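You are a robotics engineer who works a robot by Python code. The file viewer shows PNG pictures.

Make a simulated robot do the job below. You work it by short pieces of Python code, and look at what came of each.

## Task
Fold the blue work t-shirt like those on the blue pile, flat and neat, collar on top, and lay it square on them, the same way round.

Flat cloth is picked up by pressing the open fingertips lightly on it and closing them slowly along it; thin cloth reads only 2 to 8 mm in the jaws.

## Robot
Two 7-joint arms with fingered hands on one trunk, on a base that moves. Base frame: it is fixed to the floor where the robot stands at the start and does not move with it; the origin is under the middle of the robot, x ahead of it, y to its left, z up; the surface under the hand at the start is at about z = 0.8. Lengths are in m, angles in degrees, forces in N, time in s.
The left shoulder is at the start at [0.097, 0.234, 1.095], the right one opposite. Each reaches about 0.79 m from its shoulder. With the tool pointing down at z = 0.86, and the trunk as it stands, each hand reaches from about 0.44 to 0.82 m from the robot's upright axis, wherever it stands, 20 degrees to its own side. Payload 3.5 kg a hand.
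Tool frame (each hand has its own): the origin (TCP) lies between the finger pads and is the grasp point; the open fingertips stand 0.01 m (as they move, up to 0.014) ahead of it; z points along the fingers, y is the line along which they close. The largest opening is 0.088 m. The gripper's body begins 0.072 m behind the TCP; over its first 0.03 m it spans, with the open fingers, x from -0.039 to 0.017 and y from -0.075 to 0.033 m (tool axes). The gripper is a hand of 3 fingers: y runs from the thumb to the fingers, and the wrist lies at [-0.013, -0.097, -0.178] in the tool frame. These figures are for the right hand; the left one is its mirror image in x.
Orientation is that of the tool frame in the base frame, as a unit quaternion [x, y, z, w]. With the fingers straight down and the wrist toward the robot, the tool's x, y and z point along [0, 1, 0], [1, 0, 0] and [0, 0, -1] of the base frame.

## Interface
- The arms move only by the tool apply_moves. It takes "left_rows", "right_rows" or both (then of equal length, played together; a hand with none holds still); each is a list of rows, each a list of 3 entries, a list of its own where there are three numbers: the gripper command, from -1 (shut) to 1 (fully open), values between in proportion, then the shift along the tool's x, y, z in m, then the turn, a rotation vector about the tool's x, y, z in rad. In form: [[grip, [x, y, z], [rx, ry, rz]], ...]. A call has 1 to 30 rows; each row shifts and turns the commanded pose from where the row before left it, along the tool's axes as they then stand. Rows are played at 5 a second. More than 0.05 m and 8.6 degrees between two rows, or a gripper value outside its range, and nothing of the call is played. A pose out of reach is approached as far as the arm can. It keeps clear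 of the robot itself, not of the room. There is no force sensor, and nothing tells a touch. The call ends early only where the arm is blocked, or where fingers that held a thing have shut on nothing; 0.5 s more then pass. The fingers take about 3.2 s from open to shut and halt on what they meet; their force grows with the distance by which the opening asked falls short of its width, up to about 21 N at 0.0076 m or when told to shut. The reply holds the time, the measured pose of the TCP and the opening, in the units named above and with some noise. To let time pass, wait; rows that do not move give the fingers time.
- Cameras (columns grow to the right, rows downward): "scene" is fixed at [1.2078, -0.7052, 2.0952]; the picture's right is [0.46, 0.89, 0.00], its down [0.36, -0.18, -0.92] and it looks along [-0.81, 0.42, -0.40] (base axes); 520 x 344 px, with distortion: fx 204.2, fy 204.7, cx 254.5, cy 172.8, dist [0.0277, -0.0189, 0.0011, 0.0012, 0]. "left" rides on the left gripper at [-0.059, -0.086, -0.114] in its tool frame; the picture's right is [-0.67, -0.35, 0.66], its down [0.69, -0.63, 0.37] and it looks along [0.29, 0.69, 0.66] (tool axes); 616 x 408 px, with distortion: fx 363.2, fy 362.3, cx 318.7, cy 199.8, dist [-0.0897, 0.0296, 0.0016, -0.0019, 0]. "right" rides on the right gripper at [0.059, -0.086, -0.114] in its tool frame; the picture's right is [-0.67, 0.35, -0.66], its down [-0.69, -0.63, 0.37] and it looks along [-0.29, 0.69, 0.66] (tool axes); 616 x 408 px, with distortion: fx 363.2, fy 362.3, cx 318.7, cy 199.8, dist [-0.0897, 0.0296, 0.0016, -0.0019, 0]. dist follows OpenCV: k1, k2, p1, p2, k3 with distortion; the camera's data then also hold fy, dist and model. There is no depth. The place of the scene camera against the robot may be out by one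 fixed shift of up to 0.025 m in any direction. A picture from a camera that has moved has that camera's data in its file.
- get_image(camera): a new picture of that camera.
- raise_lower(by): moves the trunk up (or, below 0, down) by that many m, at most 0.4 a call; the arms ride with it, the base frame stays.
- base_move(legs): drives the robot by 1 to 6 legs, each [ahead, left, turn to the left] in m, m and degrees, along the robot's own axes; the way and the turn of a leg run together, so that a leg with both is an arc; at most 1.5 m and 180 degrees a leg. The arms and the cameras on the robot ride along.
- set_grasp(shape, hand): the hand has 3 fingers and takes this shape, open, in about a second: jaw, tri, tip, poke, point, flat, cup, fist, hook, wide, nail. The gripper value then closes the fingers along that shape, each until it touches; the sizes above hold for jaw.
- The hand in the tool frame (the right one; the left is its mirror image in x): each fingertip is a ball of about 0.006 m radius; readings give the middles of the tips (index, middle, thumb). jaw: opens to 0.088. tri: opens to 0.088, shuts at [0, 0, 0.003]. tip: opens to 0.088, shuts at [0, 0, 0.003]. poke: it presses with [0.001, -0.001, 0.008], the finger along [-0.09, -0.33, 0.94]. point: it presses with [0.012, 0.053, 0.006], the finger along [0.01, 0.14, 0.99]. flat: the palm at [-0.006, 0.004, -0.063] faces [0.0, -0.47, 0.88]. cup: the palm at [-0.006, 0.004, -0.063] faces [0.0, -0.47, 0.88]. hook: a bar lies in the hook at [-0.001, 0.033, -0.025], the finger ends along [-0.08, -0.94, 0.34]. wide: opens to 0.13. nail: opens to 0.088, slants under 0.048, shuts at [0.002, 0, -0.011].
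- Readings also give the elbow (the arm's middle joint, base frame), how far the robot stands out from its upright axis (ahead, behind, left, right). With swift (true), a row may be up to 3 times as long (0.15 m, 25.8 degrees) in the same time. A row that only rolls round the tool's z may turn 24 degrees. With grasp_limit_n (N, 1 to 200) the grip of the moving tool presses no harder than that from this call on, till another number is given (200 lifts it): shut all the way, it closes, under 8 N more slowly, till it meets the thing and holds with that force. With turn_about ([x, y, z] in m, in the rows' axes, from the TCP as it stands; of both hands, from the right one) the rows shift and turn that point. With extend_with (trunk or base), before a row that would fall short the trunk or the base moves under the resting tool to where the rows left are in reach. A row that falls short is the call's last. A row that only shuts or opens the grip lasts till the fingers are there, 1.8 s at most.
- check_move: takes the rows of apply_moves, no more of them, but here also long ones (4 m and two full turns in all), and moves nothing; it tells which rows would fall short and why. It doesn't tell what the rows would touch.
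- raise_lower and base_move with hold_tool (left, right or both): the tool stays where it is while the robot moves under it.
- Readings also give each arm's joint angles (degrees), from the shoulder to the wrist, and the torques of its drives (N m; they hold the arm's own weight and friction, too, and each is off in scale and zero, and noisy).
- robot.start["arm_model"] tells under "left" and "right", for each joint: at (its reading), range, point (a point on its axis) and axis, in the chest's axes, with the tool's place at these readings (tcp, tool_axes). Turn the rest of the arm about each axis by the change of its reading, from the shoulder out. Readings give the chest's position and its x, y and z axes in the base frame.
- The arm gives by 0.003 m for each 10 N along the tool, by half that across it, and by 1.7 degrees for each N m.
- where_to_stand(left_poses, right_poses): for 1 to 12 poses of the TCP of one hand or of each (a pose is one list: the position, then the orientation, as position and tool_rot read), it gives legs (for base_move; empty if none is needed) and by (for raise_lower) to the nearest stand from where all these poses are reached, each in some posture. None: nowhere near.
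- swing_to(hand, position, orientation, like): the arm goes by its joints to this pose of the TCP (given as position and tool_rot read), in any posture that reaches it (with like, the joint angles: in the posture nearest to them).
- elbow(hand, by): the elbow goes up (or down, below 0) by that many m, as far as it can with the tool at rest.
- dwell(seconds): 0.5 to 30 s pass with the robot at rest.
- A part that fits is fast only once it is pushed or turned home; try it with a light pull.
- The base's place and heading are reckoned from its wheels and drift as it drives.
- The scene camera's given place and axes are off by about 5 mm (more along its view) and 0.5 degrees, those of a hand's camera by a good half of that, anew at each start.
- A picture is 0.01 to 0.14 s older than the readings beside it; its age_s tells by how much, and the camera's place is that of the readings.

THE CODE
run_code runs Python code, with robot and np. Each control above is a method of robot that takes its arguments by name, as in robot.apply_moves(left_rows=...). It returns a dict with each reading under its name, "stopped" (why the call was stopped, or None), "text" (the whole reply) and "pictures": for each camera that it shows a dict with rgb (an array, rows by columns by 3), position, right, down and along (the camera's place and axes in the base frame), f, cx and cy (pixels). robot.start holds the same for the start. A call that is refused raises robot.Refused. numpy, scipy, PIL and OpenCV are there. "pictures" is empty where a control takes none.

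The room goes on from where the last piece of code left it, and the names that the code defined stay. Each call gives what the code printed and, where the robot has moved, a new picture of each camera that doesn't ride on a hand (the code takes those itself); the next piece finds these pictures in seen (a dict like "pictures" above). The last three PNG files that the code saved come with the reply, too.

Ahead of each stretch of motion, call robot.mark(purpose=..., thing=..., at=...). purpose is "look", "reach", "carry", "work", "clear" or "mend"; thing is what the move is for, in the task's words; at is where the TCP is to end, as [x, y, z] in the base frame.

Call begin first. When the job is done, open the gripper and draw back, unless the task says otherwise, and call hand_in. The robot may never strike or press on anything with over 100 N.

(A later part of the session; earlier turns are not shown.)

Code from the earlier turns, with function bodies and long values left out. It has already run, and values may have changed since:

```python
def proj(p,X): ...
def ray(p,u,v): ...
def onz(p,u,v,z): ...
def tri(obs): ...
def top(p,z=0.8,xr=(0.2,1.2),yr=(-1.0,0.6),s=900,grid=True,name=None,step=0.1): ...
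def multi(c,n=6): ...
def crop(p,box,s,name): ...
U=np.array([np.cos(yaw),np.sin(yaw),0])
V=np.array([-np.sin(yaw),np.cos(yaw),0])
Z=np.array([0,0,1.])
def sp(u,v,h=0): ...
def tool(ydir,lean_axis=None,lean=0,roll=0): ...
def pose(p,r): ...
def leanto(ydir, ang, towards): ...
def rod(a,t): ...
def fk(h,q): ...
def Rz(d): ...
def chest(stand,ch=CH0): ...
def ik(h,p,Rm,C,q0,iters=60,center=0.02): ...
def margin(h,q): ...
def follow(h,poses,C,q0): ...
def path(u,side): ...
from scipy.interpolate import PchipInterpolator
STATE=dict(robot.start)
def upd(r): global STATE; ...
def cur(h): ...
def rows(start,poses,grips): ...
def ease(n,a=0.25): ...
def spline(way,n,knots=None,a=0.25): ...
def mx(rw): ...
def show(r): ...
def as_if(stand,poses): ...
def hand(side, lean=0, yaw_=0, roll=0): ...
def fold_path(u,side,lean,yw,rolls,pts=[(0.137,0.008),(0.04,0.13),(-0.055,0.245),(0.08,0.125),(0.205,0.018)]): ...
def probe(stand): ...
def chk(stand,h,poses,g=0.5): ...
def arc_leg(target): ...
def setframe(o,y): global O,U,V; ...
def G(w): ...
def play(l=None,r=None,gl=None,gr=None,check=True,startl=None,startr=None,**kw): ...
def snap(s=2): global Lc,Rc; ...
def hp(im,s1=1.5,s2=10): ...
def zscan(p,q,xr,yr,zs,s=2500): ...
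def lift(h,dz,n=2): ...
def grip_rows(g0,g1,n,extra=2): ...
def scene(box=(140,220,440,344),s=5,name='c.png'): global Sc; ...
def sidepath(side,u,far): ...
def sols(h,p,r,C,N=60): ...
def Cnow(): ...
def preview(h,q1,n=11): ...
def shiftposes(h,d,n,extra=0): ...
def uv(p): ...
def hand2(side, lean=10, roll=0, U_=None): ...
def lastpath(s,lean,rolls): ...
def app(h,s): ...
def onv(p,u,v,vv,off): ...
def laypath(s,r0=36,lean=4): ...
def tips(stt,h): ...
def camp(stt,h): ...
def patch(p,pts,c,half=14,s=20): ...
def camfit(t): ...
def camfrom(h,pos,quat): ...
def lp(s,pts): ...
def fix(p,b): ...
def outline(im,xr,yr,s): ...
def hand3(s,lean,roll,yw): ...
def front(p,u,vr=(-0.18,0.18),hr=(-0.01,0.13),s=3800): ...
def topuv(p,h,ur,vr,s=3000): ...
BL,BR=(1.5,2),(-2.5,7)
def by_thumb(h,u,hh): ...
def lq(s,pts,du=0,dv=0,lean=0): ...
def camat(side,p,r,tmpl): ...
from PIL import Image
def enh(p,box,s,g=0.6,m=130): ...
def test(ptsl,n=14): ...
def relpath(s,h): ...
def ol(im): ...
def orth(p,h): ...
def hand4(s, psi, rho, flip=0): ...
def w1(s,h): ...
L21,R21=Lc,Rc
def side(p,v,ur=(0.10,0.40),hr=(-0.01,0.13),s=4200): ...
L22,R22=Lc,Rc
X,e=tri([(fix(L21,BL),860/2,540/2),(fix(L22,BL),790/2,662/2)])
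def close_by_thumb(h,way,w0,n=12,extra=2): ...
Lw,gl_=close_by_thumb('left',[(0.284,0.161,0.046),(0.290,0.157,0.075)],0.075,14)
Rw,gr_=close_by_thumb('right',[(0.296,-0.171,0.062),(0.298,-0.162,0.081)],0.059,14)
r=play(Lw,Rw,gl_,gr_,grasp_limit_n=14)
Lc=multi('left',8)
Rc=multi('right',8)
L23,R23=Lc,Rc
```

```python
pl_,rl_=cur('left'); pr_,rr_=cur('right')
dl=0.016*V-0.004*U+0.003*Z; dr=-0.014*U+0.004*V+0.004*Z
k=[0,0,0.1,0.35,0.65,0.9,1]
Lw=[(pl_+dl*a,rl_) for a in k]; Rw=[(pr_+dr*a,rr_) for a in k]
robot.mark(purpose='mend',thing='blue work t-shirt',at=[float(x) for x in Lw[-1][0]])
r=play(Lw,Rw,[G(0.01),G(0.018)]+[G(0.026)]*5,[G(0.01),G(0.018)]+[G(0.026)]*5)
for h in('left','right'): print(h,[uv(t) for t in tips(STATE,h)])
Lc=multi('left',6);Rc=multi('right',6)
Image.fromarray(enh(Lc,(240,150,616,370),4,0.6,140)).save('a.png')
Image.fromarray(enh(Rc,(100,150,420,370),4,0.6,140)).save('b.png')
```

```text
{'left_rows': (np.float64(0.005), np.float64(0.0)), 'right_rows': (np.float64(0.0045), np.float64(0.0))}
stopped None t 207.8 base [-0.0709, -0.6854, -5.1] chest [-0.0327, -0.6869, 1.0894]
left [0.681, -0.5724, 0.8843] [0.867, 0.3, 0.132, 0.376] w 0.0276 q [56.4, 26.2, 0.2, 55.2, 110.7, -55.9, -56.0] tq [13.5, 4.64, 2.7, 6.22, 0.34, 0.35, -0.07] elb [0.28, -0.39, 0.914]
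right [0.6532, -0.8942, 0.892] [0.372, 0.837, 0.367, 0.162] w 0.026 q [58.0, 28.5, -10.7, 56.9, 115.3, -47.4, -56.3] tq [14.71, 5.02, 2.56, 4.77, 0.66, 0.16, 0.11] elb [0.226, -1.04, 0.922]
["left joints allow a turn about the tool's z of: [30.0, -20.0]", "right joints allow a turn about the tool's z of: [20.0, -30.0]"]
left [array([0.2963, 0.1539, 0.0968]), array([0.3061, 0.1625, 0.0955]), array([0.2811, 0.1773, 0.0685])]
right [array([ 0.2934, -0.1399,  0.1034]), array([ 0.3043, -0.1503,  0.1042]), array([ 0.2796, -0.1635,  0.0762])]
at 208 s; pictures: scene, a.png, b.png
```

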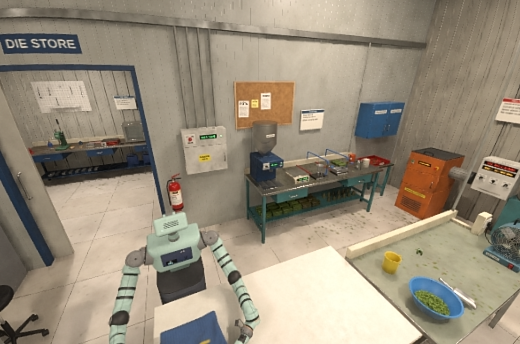

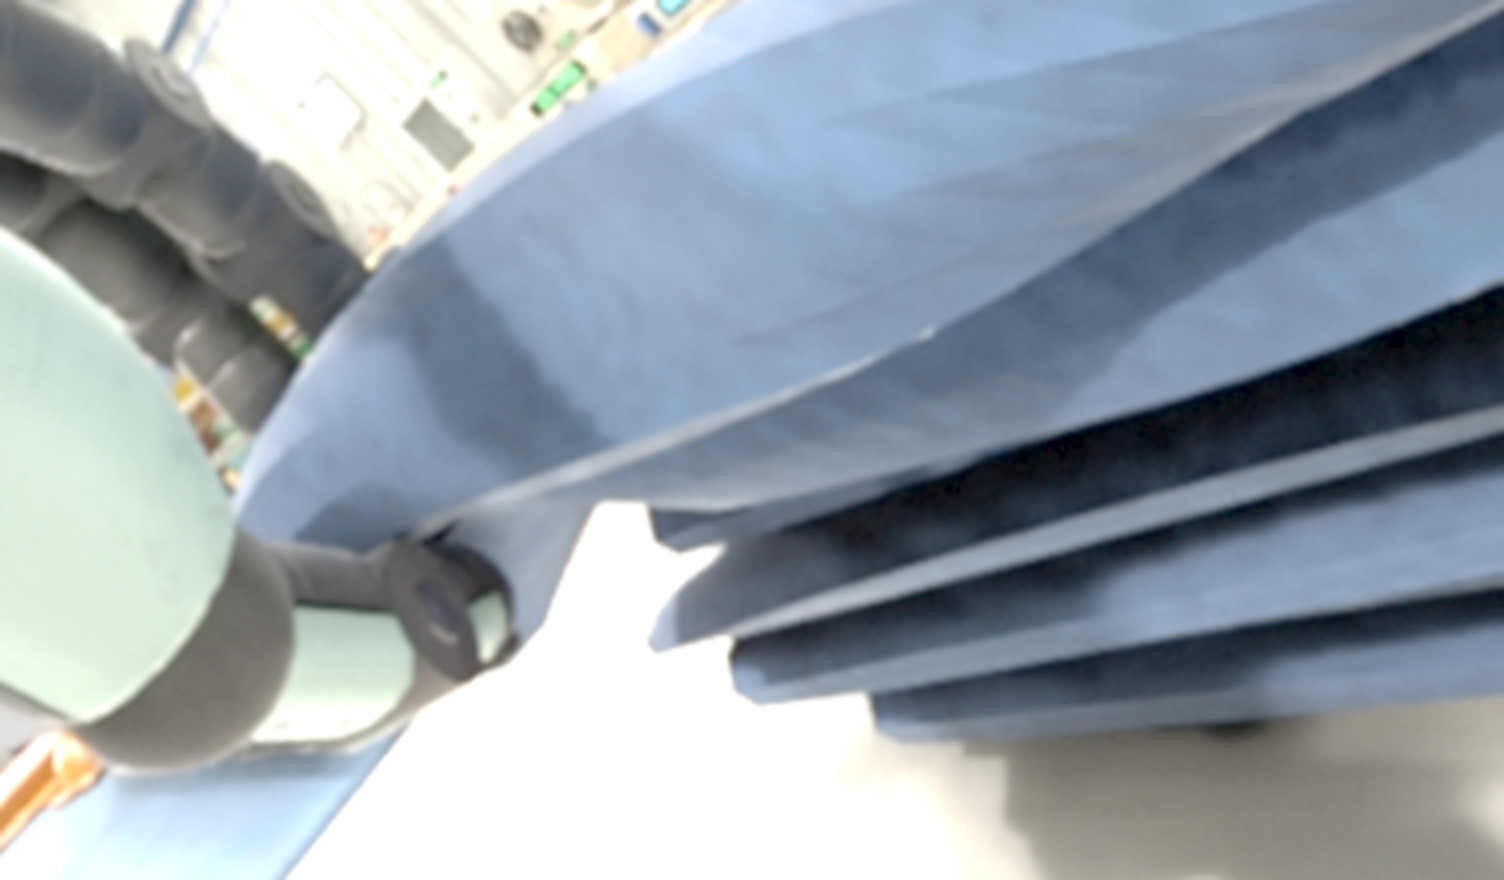

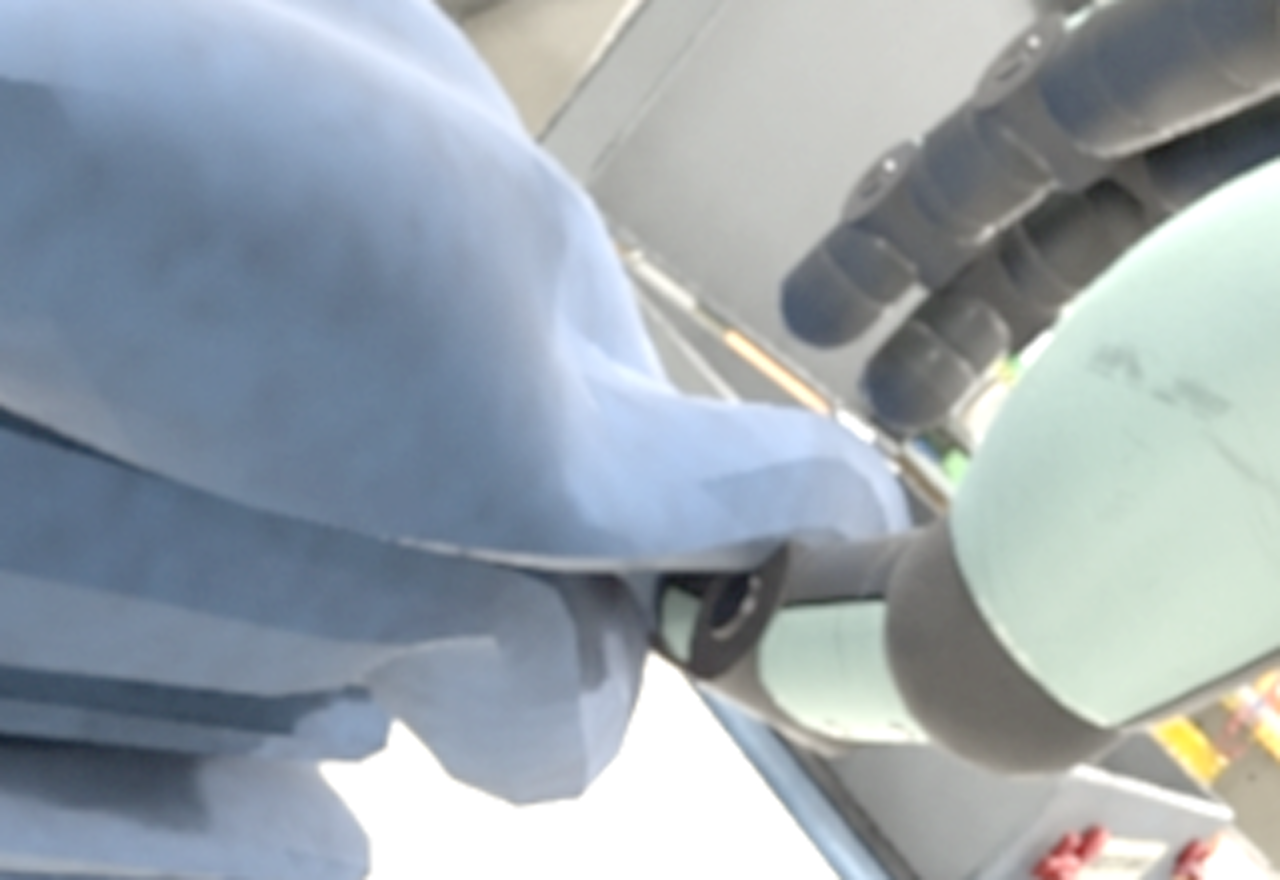

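```python
L24,R24=Lc,Rc
print(uv(L22['position']),uv(L23['position']),uv(L24['position']))
ims=[side(fix(p,BL),0.152,ur=(0.17,0.37),hr=(0.0,0.105),s=4200) for p in (L22,L23,L24)]
ims2=[side(fix(p,BR),-0.152,ur=(0.17,0.37),hr=(0.0,0.105),s=4200) for p in (R22,R23,R24)]
Image.fromarray(np.hstack([np.vstack(ims),np.vstack(ims2)])).save('a.png')
```

```text
[0.1561 0.2029 0.0668] [0.1546 0.2162 0.0951] [0.1504 0.2321 0.0984]
at 208 s; pictures: a.png
```

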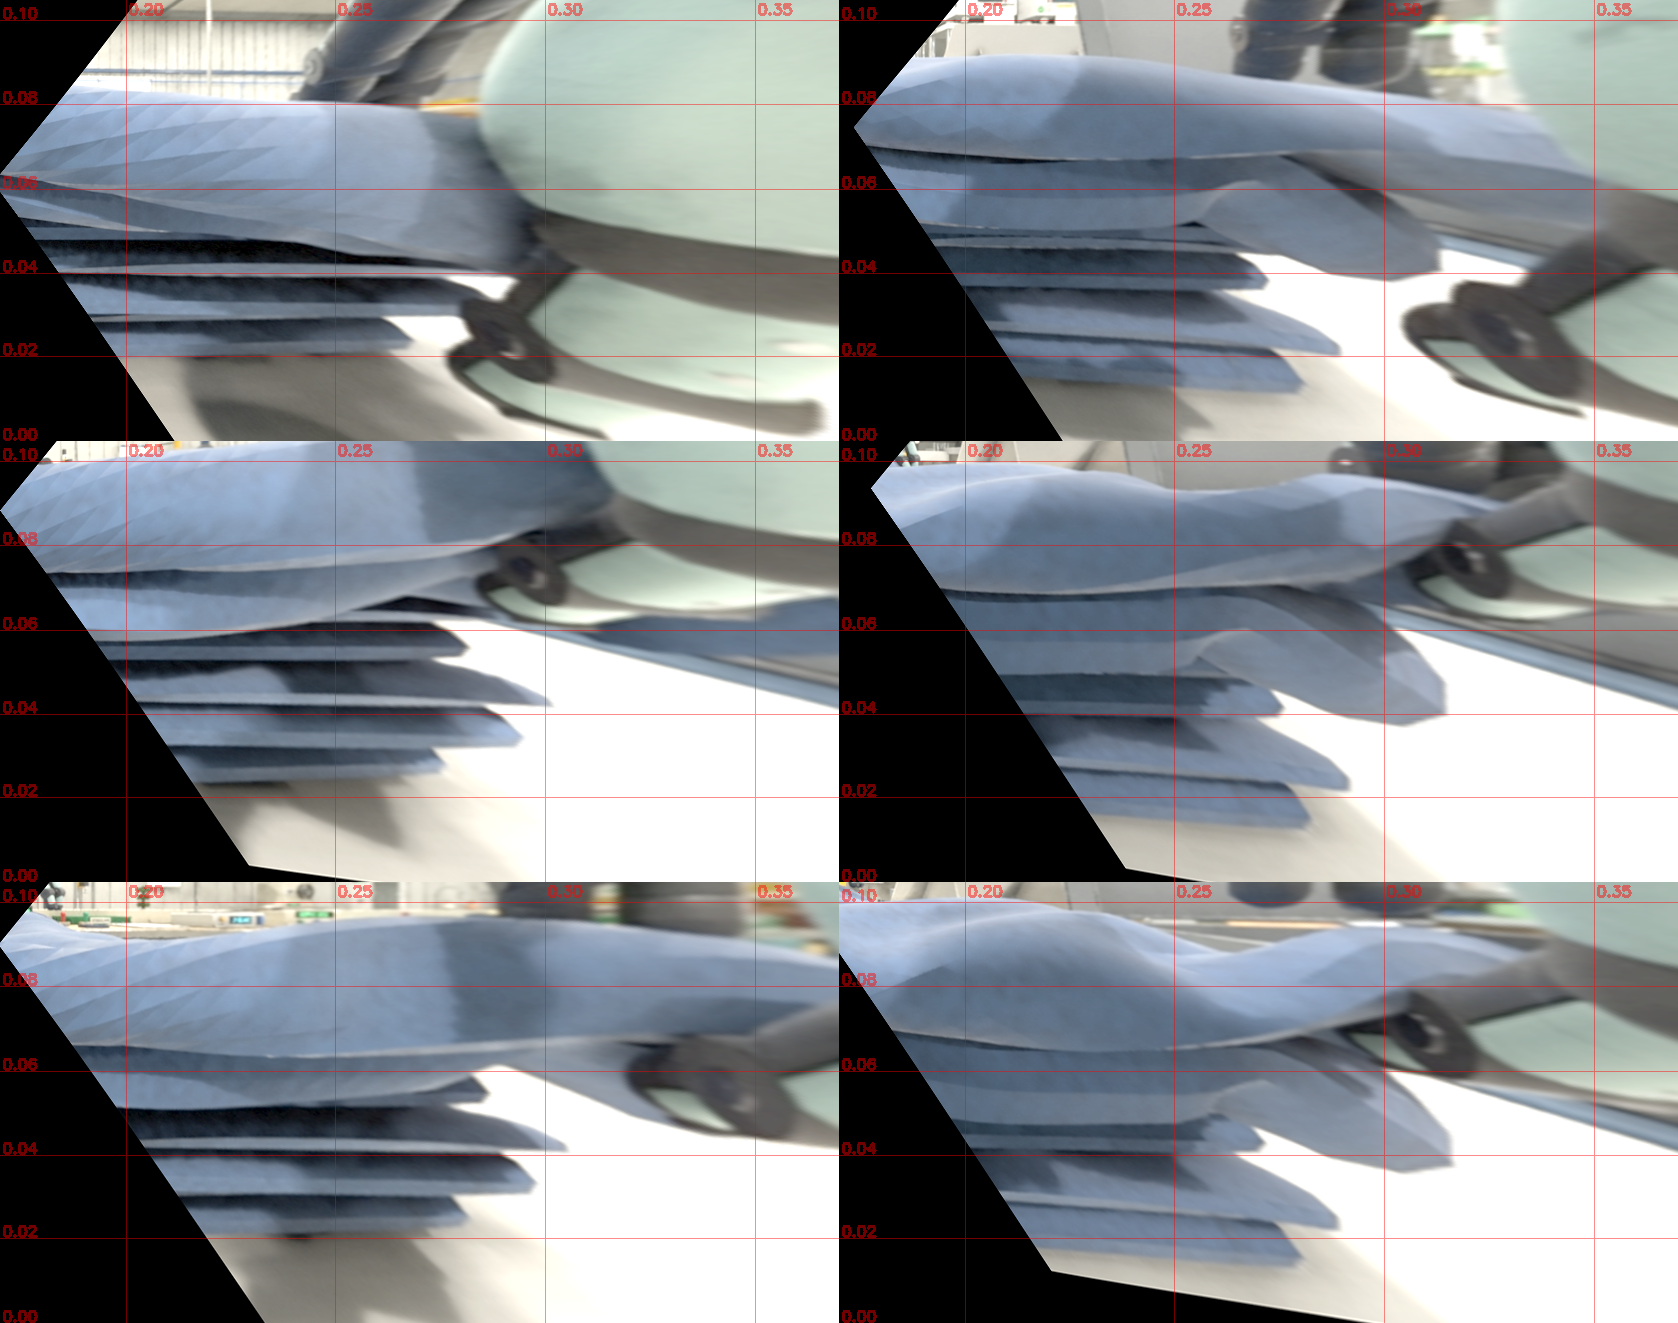

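```python
pl_,rl_=cur('left'); pr_,rr_=cur('right')
k=[0.12,0.3,0.5,0.7,0.88,1,1,1]
Lw=[(pl_+(0.007*V+0.014*Z)*a,rl_) for a in k]
Rw=[(pr_+(0.002*V+0.0*Z)*a,rr_) for a in k]
robot.mark(purpose='mend',thing='blue work t-shirt',at=[float(x) for x in Lw[-1][0]])
r=play(Lw,Rw,G(0.026),[G(0.02),G(0.015),G(0.01),G(0.005),-1,-1,-1,-1],grasp_limit_n=14)
for h in('left','right'): print(h,[uv(t) for t in tips(STATE,h)],STATE[h+'_fingertips'])
Lc=multi('left',6);Rc=multi('right',6)
Image.fromarray(enh(Lc,(240,150,616,370),4,0.6,140)).save('a.png')
Image.fromarray(enh(Rc,(100,150,420,370),4,0.6,140)).save('b.png')
```

```text
{'left_rows': (np.float64(0.0031), np.float64(0.0)), 'right_rows': (np.float64(0.0004), np.float64(0.0))}
stopped None t 209.9 base [-0.0709, -0.6854, -5.1] chest [-0.0327, -0.687, 1.0894]
left [0.6814, -0.5648, 0.8975] [0.867, 0.3, 0.132, 0.376] w 0.0276 q [56.7, 27.7, 0.1, 56.5, 110.7, -56.6, -53.5] tq [13.27, 4.83, 2.56, 6.7, 0.33, 0.36, -0.04] elb [0.281, -0.383, 0.918]
right [0.6527, -0.8919, 0.8917] [0.371, 0.837, 0.368, 0.16] w 0.0 q [57.9, 28.4, -10.9, 57.2, 115.0, -47.1, -56.0] tq [14.92, 4.74, 2.53, 4.85, 0.58, 0.23, 0.1] elb [0.225, -1.04, 0.922]
["left joints allow a turn about the tool's z of: [30.0, -20.0]", "right joints allow a turn about the tool's z of: [20.0, -30.0]"]
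left [array([0.2961, 0.1615, 0.11  ]), array([0.3059, 0.1701, 0.1087]), array([0.2808, 0.1849, 0.0817])] [[-0.0047, 0.0196, 0.0026], [0.0083, 0.0188, 0.0038], [-0.0001, -0.0199, 0.0018]]
right [array([ 0.2859, -0.144 ,  0.0914]), array([ 0.297 , -0.1552,  0.0912]), array([ 0.2842, -0.1552,  0.0822])] [[0.0064, 0.0035, 0.0043], [-0.0093, 0.003, 0.0039], [-0.0001, -0.0096, 0.0036]]
at 210 s; pictures: scene, a.png, b.png
```

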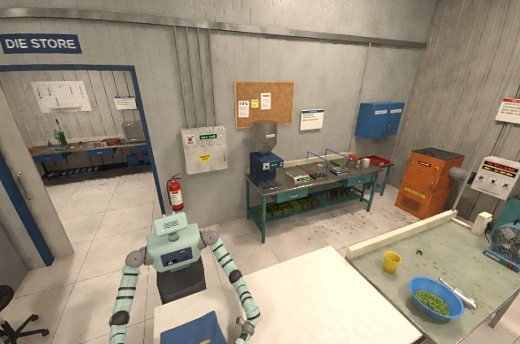

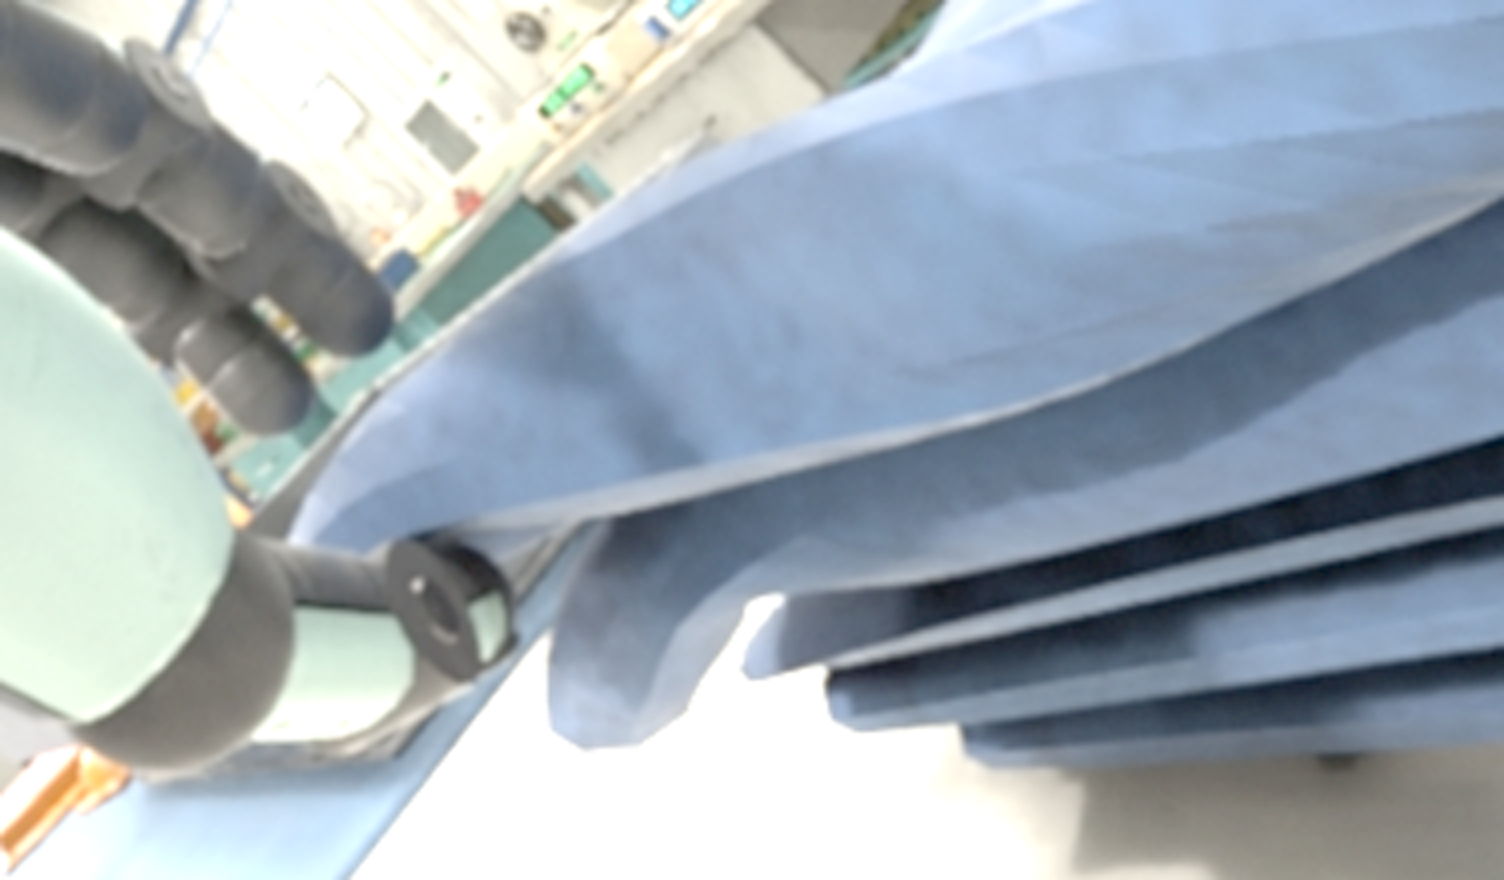

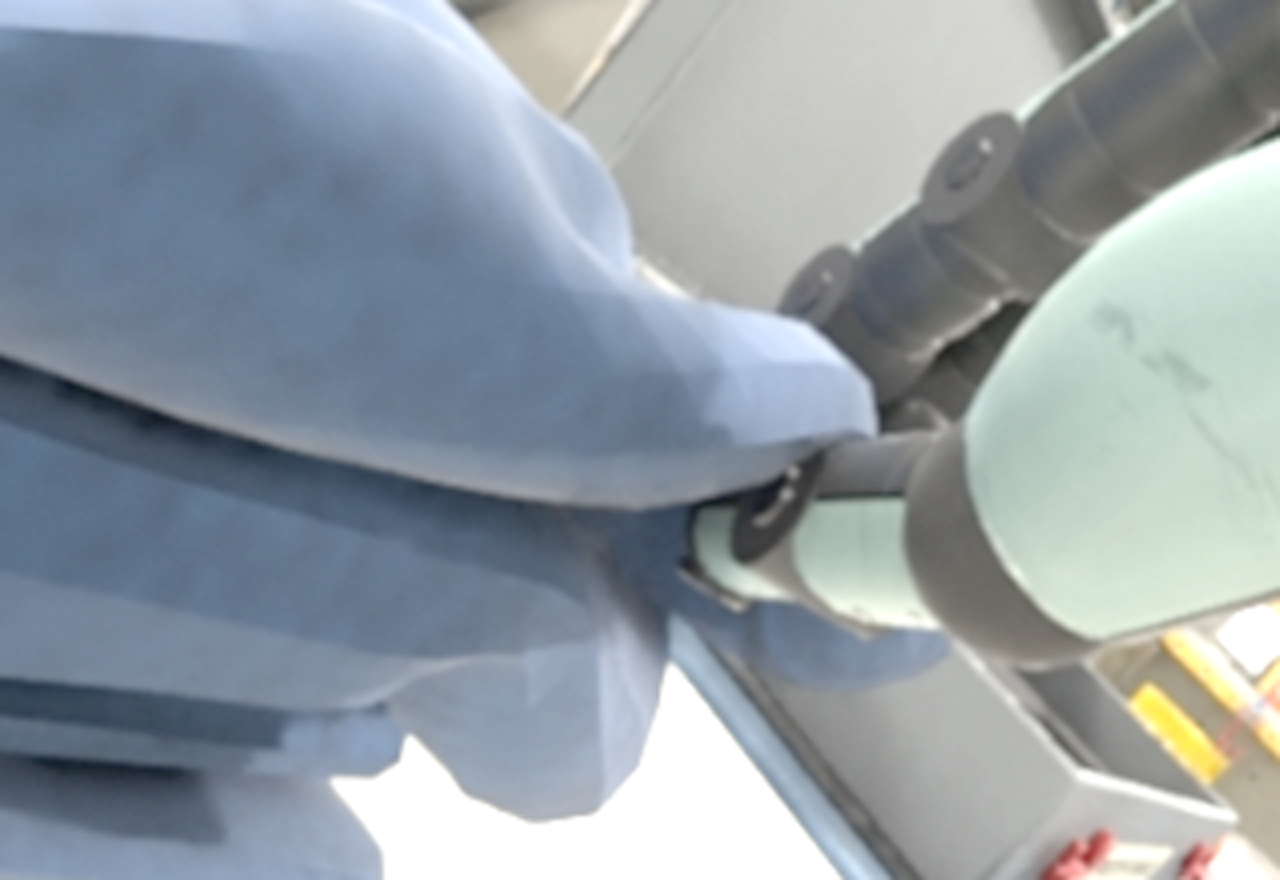

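```python
Lw,gl_=close_by_thumb('left',[(0.276,0.175,0.080),(0.274,0.169,0.082)],0.027,7,2)
robot.mark(purpose='mend',thing='blue work t-shirt',at=[float(x) for x in Lw[-1][0]])
r=play(Lw,None,gl_,None,grasp_limit_n=14)
for h in('left','right'): print(h,[uv(t) for t in tips(STATE,h)],STATE[h+'_fingertips'])
Lc=multi('left',6);Rc=multi('right',6)
Image.fromarray(enh(Lc,(240,150,616,370),4,0.6,140)).save('a.png')
```

```text
{'left_rows': (np.float64(0.0046), np.float64(0.0))}
stopped None t 212.2 base [-0.0709, -0.6854, -5.1] chest [-0.0327, -0.687, 1.0894]
left [0.6694, -0.5748, 0.8887] [0.867, 0.3, 0.132, 0.376] w 0.0 q [53.8, 26.9, -0.8, 61.1, 108.7, -54.5, -52.0] tq [13.04, 4.55, 3.05, 6.41, 0.33, 0.35, -0.05] elb [0.27, -0.382, 0.905]
right [0.6527, -0.8919, 0.8918] [0.372, 0.837, 0.368, 0.161] w 0.0 q [57.9, 28.4, -10.9, 57.2, 115.0, -47.1, -56.1] tq [14.98, 4.06, 2.64, 4.97, 0.55, 0.21, 0.15] elb [0.225, -1.04, 0.922]
["left joints allow a turn about the tool's z of: [40.0, -20.0]"]
left [array([0.278 , 0.1566, 0.0884]), array([0.2885, 0.1696, 0.086 ]), array([0.276 , 0.1685, 0.0793])] [[-0.0058, 0.004, 0.0047], [0.0107, 0.0006, 0.0046], [0.0008, -0.0096, 0.0035]]
right [array([ 0.286 , -0.144 ,  0.0915]), array([ 0.2958, -0.1542,  0.0908]), array([ 0.2842, -0.1552,  0.0823])] [[0.0064, 0.0035, 0.0043], [-0.0078, 0.0025, 0.0042], [-0.0001, -0.0096, 0.0036]]
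at 212 s; pictures: scene, a.png
```

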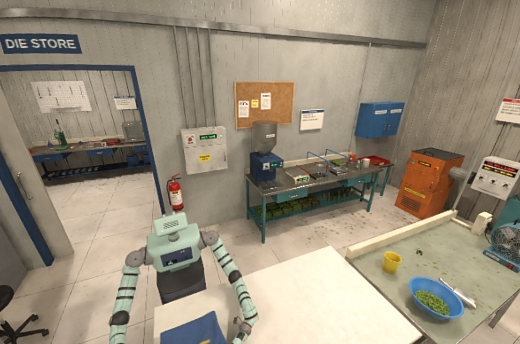

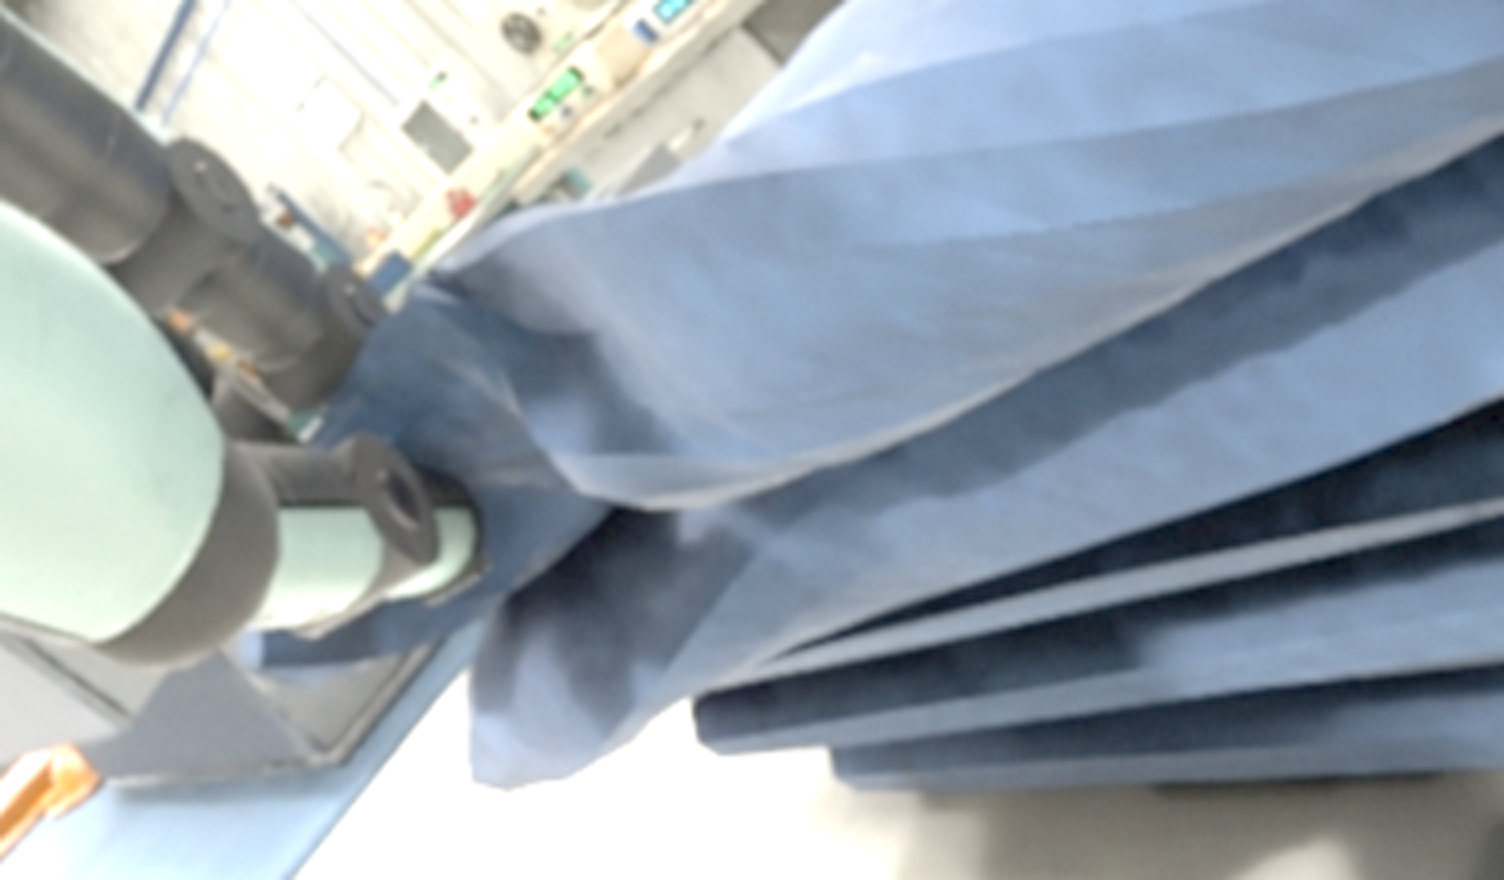

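```python
VL,VR=0.160,-0.150
def pk(s,pts): return [(sp(u,VL if s>0 else VR,h),hand4(s,ps,rh,fl)) for u,h,ps,rh,fl in pts]
pts=[(0.272,0.135,43,42,0),(0.24,0.185,43,38,5),(0.19,0.215,43,35,10)]
Lw=spline([cur('left')]+pk(1,pts),14); Rw=spline([cur('right')]+pk(-1,pts),14)
C=Cnow()
for h,W in(('left',Lw),('right',Rw)):
    out=follow(h,W,C,np.array(STATE[h+'_joint angles']))
    for i in (4,9,13): q,e,pts_=out[i]; print(h,q.round(0),round(e,4),uv(pts_[3]),uv(pts_[5]))
robot.mark(purpose='mend',thing='blue work t-shirt',at=[float(x) for x in Lw[-1][0]])
r=play(Lw,Rw,-1,-1)
print(STATE['left_fingertips'],STATE['right_fingertips'])
snap(); scene((130,270,270,344),9)
```

```text
left [ 57.  29.  -1.  69.  97. -60. -33.] 0.0 [-0.1238  0.3319  0.1214] [0.1488 0.3078 0.2088]
left [ 53.  34.  -1.  87.  91. -63. -16.] 0.0 [-0.1397  0.3601  0.1191] [0.1005 0.3035 0.2662]
left [ 49.  37.  -1.  99.  88. -64.  -9.] 0.0 [-0.1563  0.3788  0.1135] [0.0616 0.3013 0.2839]
right [ 59.  32. -10.  68.  99. -52. -33.] 0.0 [-0.1247 -0.3483  0.1324] [ 0.1474 -0.2976  0.2095]
right [ 56.  37. -10.  87.  90. -55. -15.] 0.0 [-0.1401 -0.3792  0.1343] [ 0.1002 -0.2933  0.2664]
right [ 52.  41.  -9.  98.  86. -57.  -7.] 0.0 [-0.1563 -0.3987  0.1305] [ 0.0616 -0.2912  0.2839]
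{'left_rows': (np.float64(0.0151), np.float64(1.5)), 'right_rows': (np.float64(0.0147), np.float64(1.7))}
stopped None t 215.6 base [-0.0709, -0.6854, -5.1] chest [-0.0331, -0.6871, 1.0893]
left [0.5812, -0.5722, 1.0151] [0.886, 0.291, 0.172, 0.317] w 0.0 q [49.7, 45.5, -7.9, 99.8, 89.3, -55.2, -7.2] tq [11.4, 5.17, 5.29, 3.56, 0.17, 0.53, -0.07] elb [0.249, -0.295, 0.938]
right [0.5561, -0.8816, 1.0151] [0.357, 0.862, 0.3, 0.198] w 0.0 q [55.9, 53.8, -22.9, 99.5, 88.6, -41.5, -5.2] tq [12.61, 6.43, 4.68, 2.27, 0.14, 0.38, 0.15] elb [0.181, -1.144, 0.98]
["left joints allow a turn about the tool's z of: [230.0, -150.0]", "right joints allow a turn about the tool's z of: [150.0, -230.0]"]
[[-0.0055, 0.0033, 0.0042], [0.0107, 0.0006, 0.0046], [0.0008, -0.0096, 0.0035]] [[0.0058, 0.0022, 0.0037], [-0.0078, 0.0025, 0.0042], [-0.0001, -0.0096, 0.0036]]
at 216 s; pictures: scene, a.png, b.png, c.png
```

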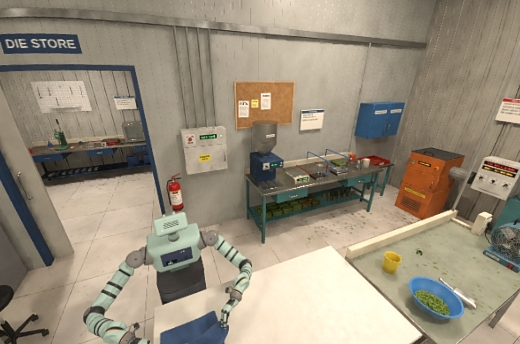

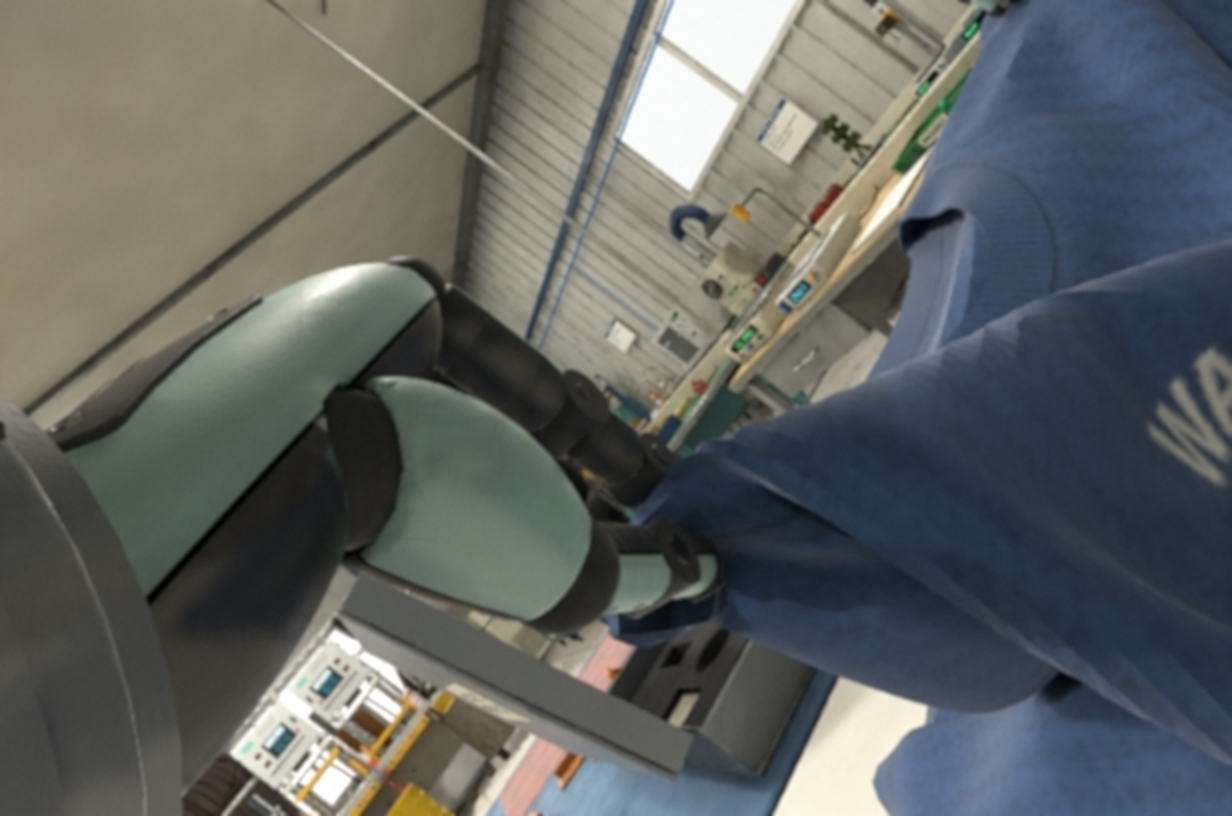

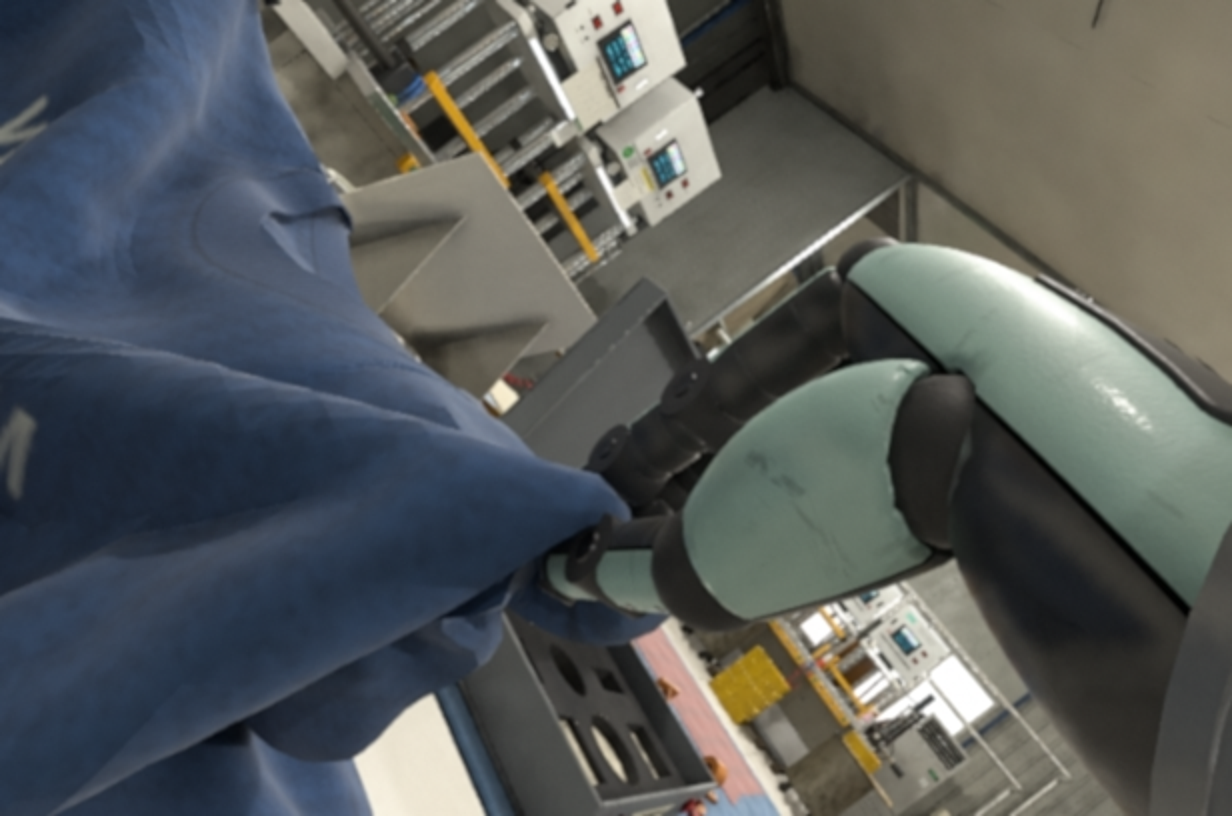

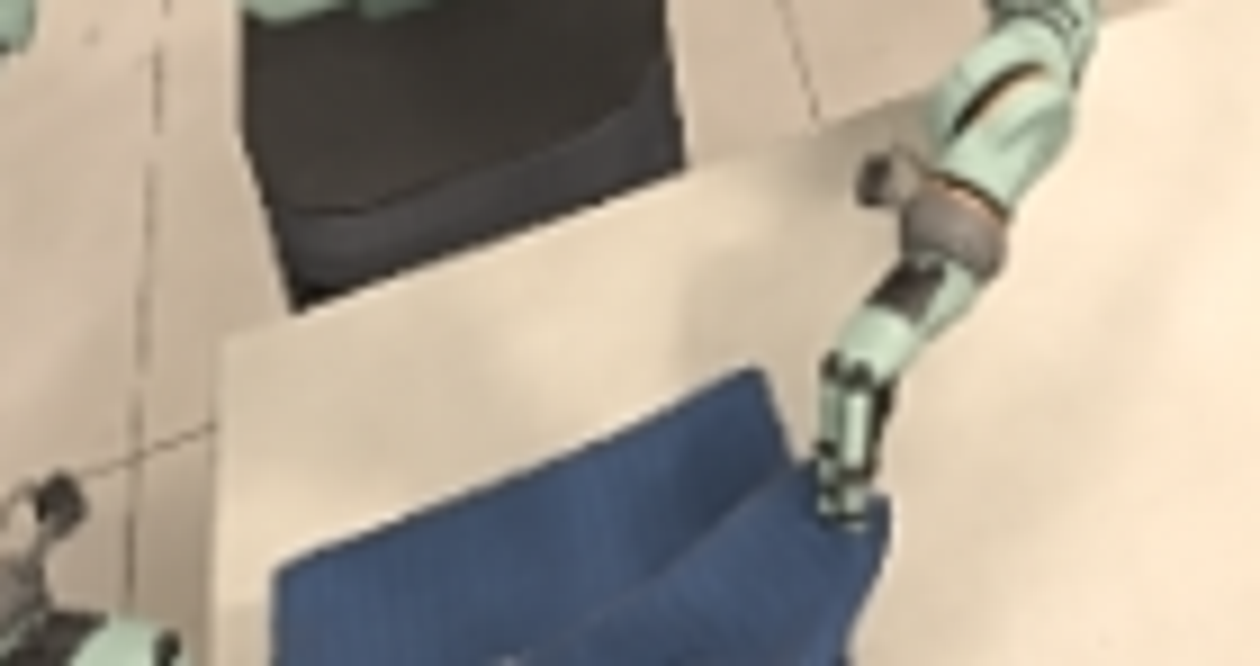

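```python
tgt=sp(-0.16,0.168,0.05)
robot.mark(purpose='mend',thing='blue work t-shirt',at=[float(x) for x in tgt])
r=upd(robot.base_move(legs=[[-0.22,0,0]])); show(r)
print(uv(cur('left')[0]),uv(cur('right')[0]))
VL,VR=0.167,-0.157
pts=[(-0.085,0.175,45,35,25),(-0.135,0.115,47,35,42),(-0.16,0.06,47,35,50)]
Lw=spline([cur('left')]+pk(1,pts),14); Rw=spline([cur('right')]+pk(-1,pts),14)
C=Cnow()
for h,W in(('left',Lw),('right',Rw)):
    out=follow(h,W,C,np.array(STATE[h+'_joint angles']))
    for i in (4,7,9,11,13):
        q,e,pts_=out[i]; p,r_=W[i]; print(h,q.round(0),round(e,4),'el',uv(pts_[3]).round(2),'wr',uv(pts_[5]).round(2),'cam',uv(p+r_.apply([-0.059 if h=='left' else 0.059,-0.086,-0.114])).round(3))
print(robot.check_move(left_rows=rows(cur('left'),Lw,-1),right_rows=rows(cur('right'),Rw,-1))['text'])
snap(); scene((130,270,270,344),9)
```

```text
stopped None t 218.5 base [-0.2947, -0.6636, -4.9] chest [-0.2565, -0.6677, 1.0893]
left [0.3582, -0.5524, 1.0147] [0.886, 0.291, 0.173, 0.317] w 0.0 q [49.7, 45.4, -7.9, 99.7, 89.3, -55.1, -7.5] tq [11.69, 5.19, 5.29, 3.69, 0.15, 0.5, 0.0] elb [0.026, -0.276, 0.937]
right [0.3336, -0.8618, 1.0145] [0.356, 0.862, 0.3, 0.198] w 0.0 q [56.0, 53.7, -22.9, 99.3, 88.8, -41.5, -5.4] tq [13.26, 5.66, 5.03, 2.19, 0.27, 0.47, 0.18] elb [-0.041, -1.124, 0.98]
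[-0.0339  0.1624  0.2147] [-0.0336 -0.148   0.2145]
left [ 33.  40.  -3. 112.  81. -42. -24.] 0.0 el [-0.45  0.41  0.07] wr [-0.23  0.3   0.21] cam [-0.224  0.222  0.164]
left [ 20.  35.  -3. 116.  89. -28. -54.] 0.0 el [-0.51  0.4   0.04] wr [-0.27  0.3   0.15] cam [-0.254  0.219  0.1  ]
left [ 13.  25.  -0. 115. 108. -31. -85.] 0.0 el [-0.55  0.36  0.01] wr [-0.29  0.3   0.1 ] cam [-0.268  0.216  0.053]
left [   9.   12.    6.  111.  120.  -46. -103.] 0.0001 el [-0.58  0.3  -0.01] wr [-0.3   0.3   0.05] cam [-0.279  0.216  0.006]
left [   8.    5.   10.  108.  124.  -55. -108.] 0.0001 el [-0.59  0.27 -0.02] wr [-0.31  0.3   0.02] cam [-0.284  0.216 -0.019]
right [ 38.  51. -17. 112.  72. -26. -14.] 0.0 el [-0.45 -0.45  0.12] wr [-0.23 -0.29  0.21] cam [-0.224 -0.212  0.164]
right [ 27.  51. -20. 116.  65.  -7. -31.] 0.0 el [-0.5  -0.46  0.1 ] wr [-0.27 -0.29  0.15] cam [-0.254 -0.209  0.1  ]
right [ 24.  54. -29. 116.  57.  13. -40.] 0.0 el [-0.51 -0.47  0.1 ] wr [-0.29 -0.29  0.1 ] cam [-0.268 -0.206  0.053]
right [ 22.  55. -36. 112.  45.  28. -42.] 0.0 el [-0.52 -0.47  0.1 ] wr [-0.3  -0.29  0.05] cam [-0.279 -0.206  0.006]
right [ 22.  54. -39. 108.  39.  35. -44.] 0.0 el [-0.52 -0.47  0.09] wr [-0.31 -0.29  0.02] cam [-0.284 -0.206 -0.019]
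every row is in reach
left fingertips at the last pose, as now bent (base frame): [[0.233, -0.545, 0.859], [0.241, -0.532, 0.866], [0.236, -0.534, 0.851]]
right fingertips at the last pose, as now bent (base frame): [[0.208, -0.854, 0.858], [0.213, -0.864, 0.866], [0.21, -0.865, 0.85]]
at 219 s; pictures: scene, a.png, b.png, c.png
```

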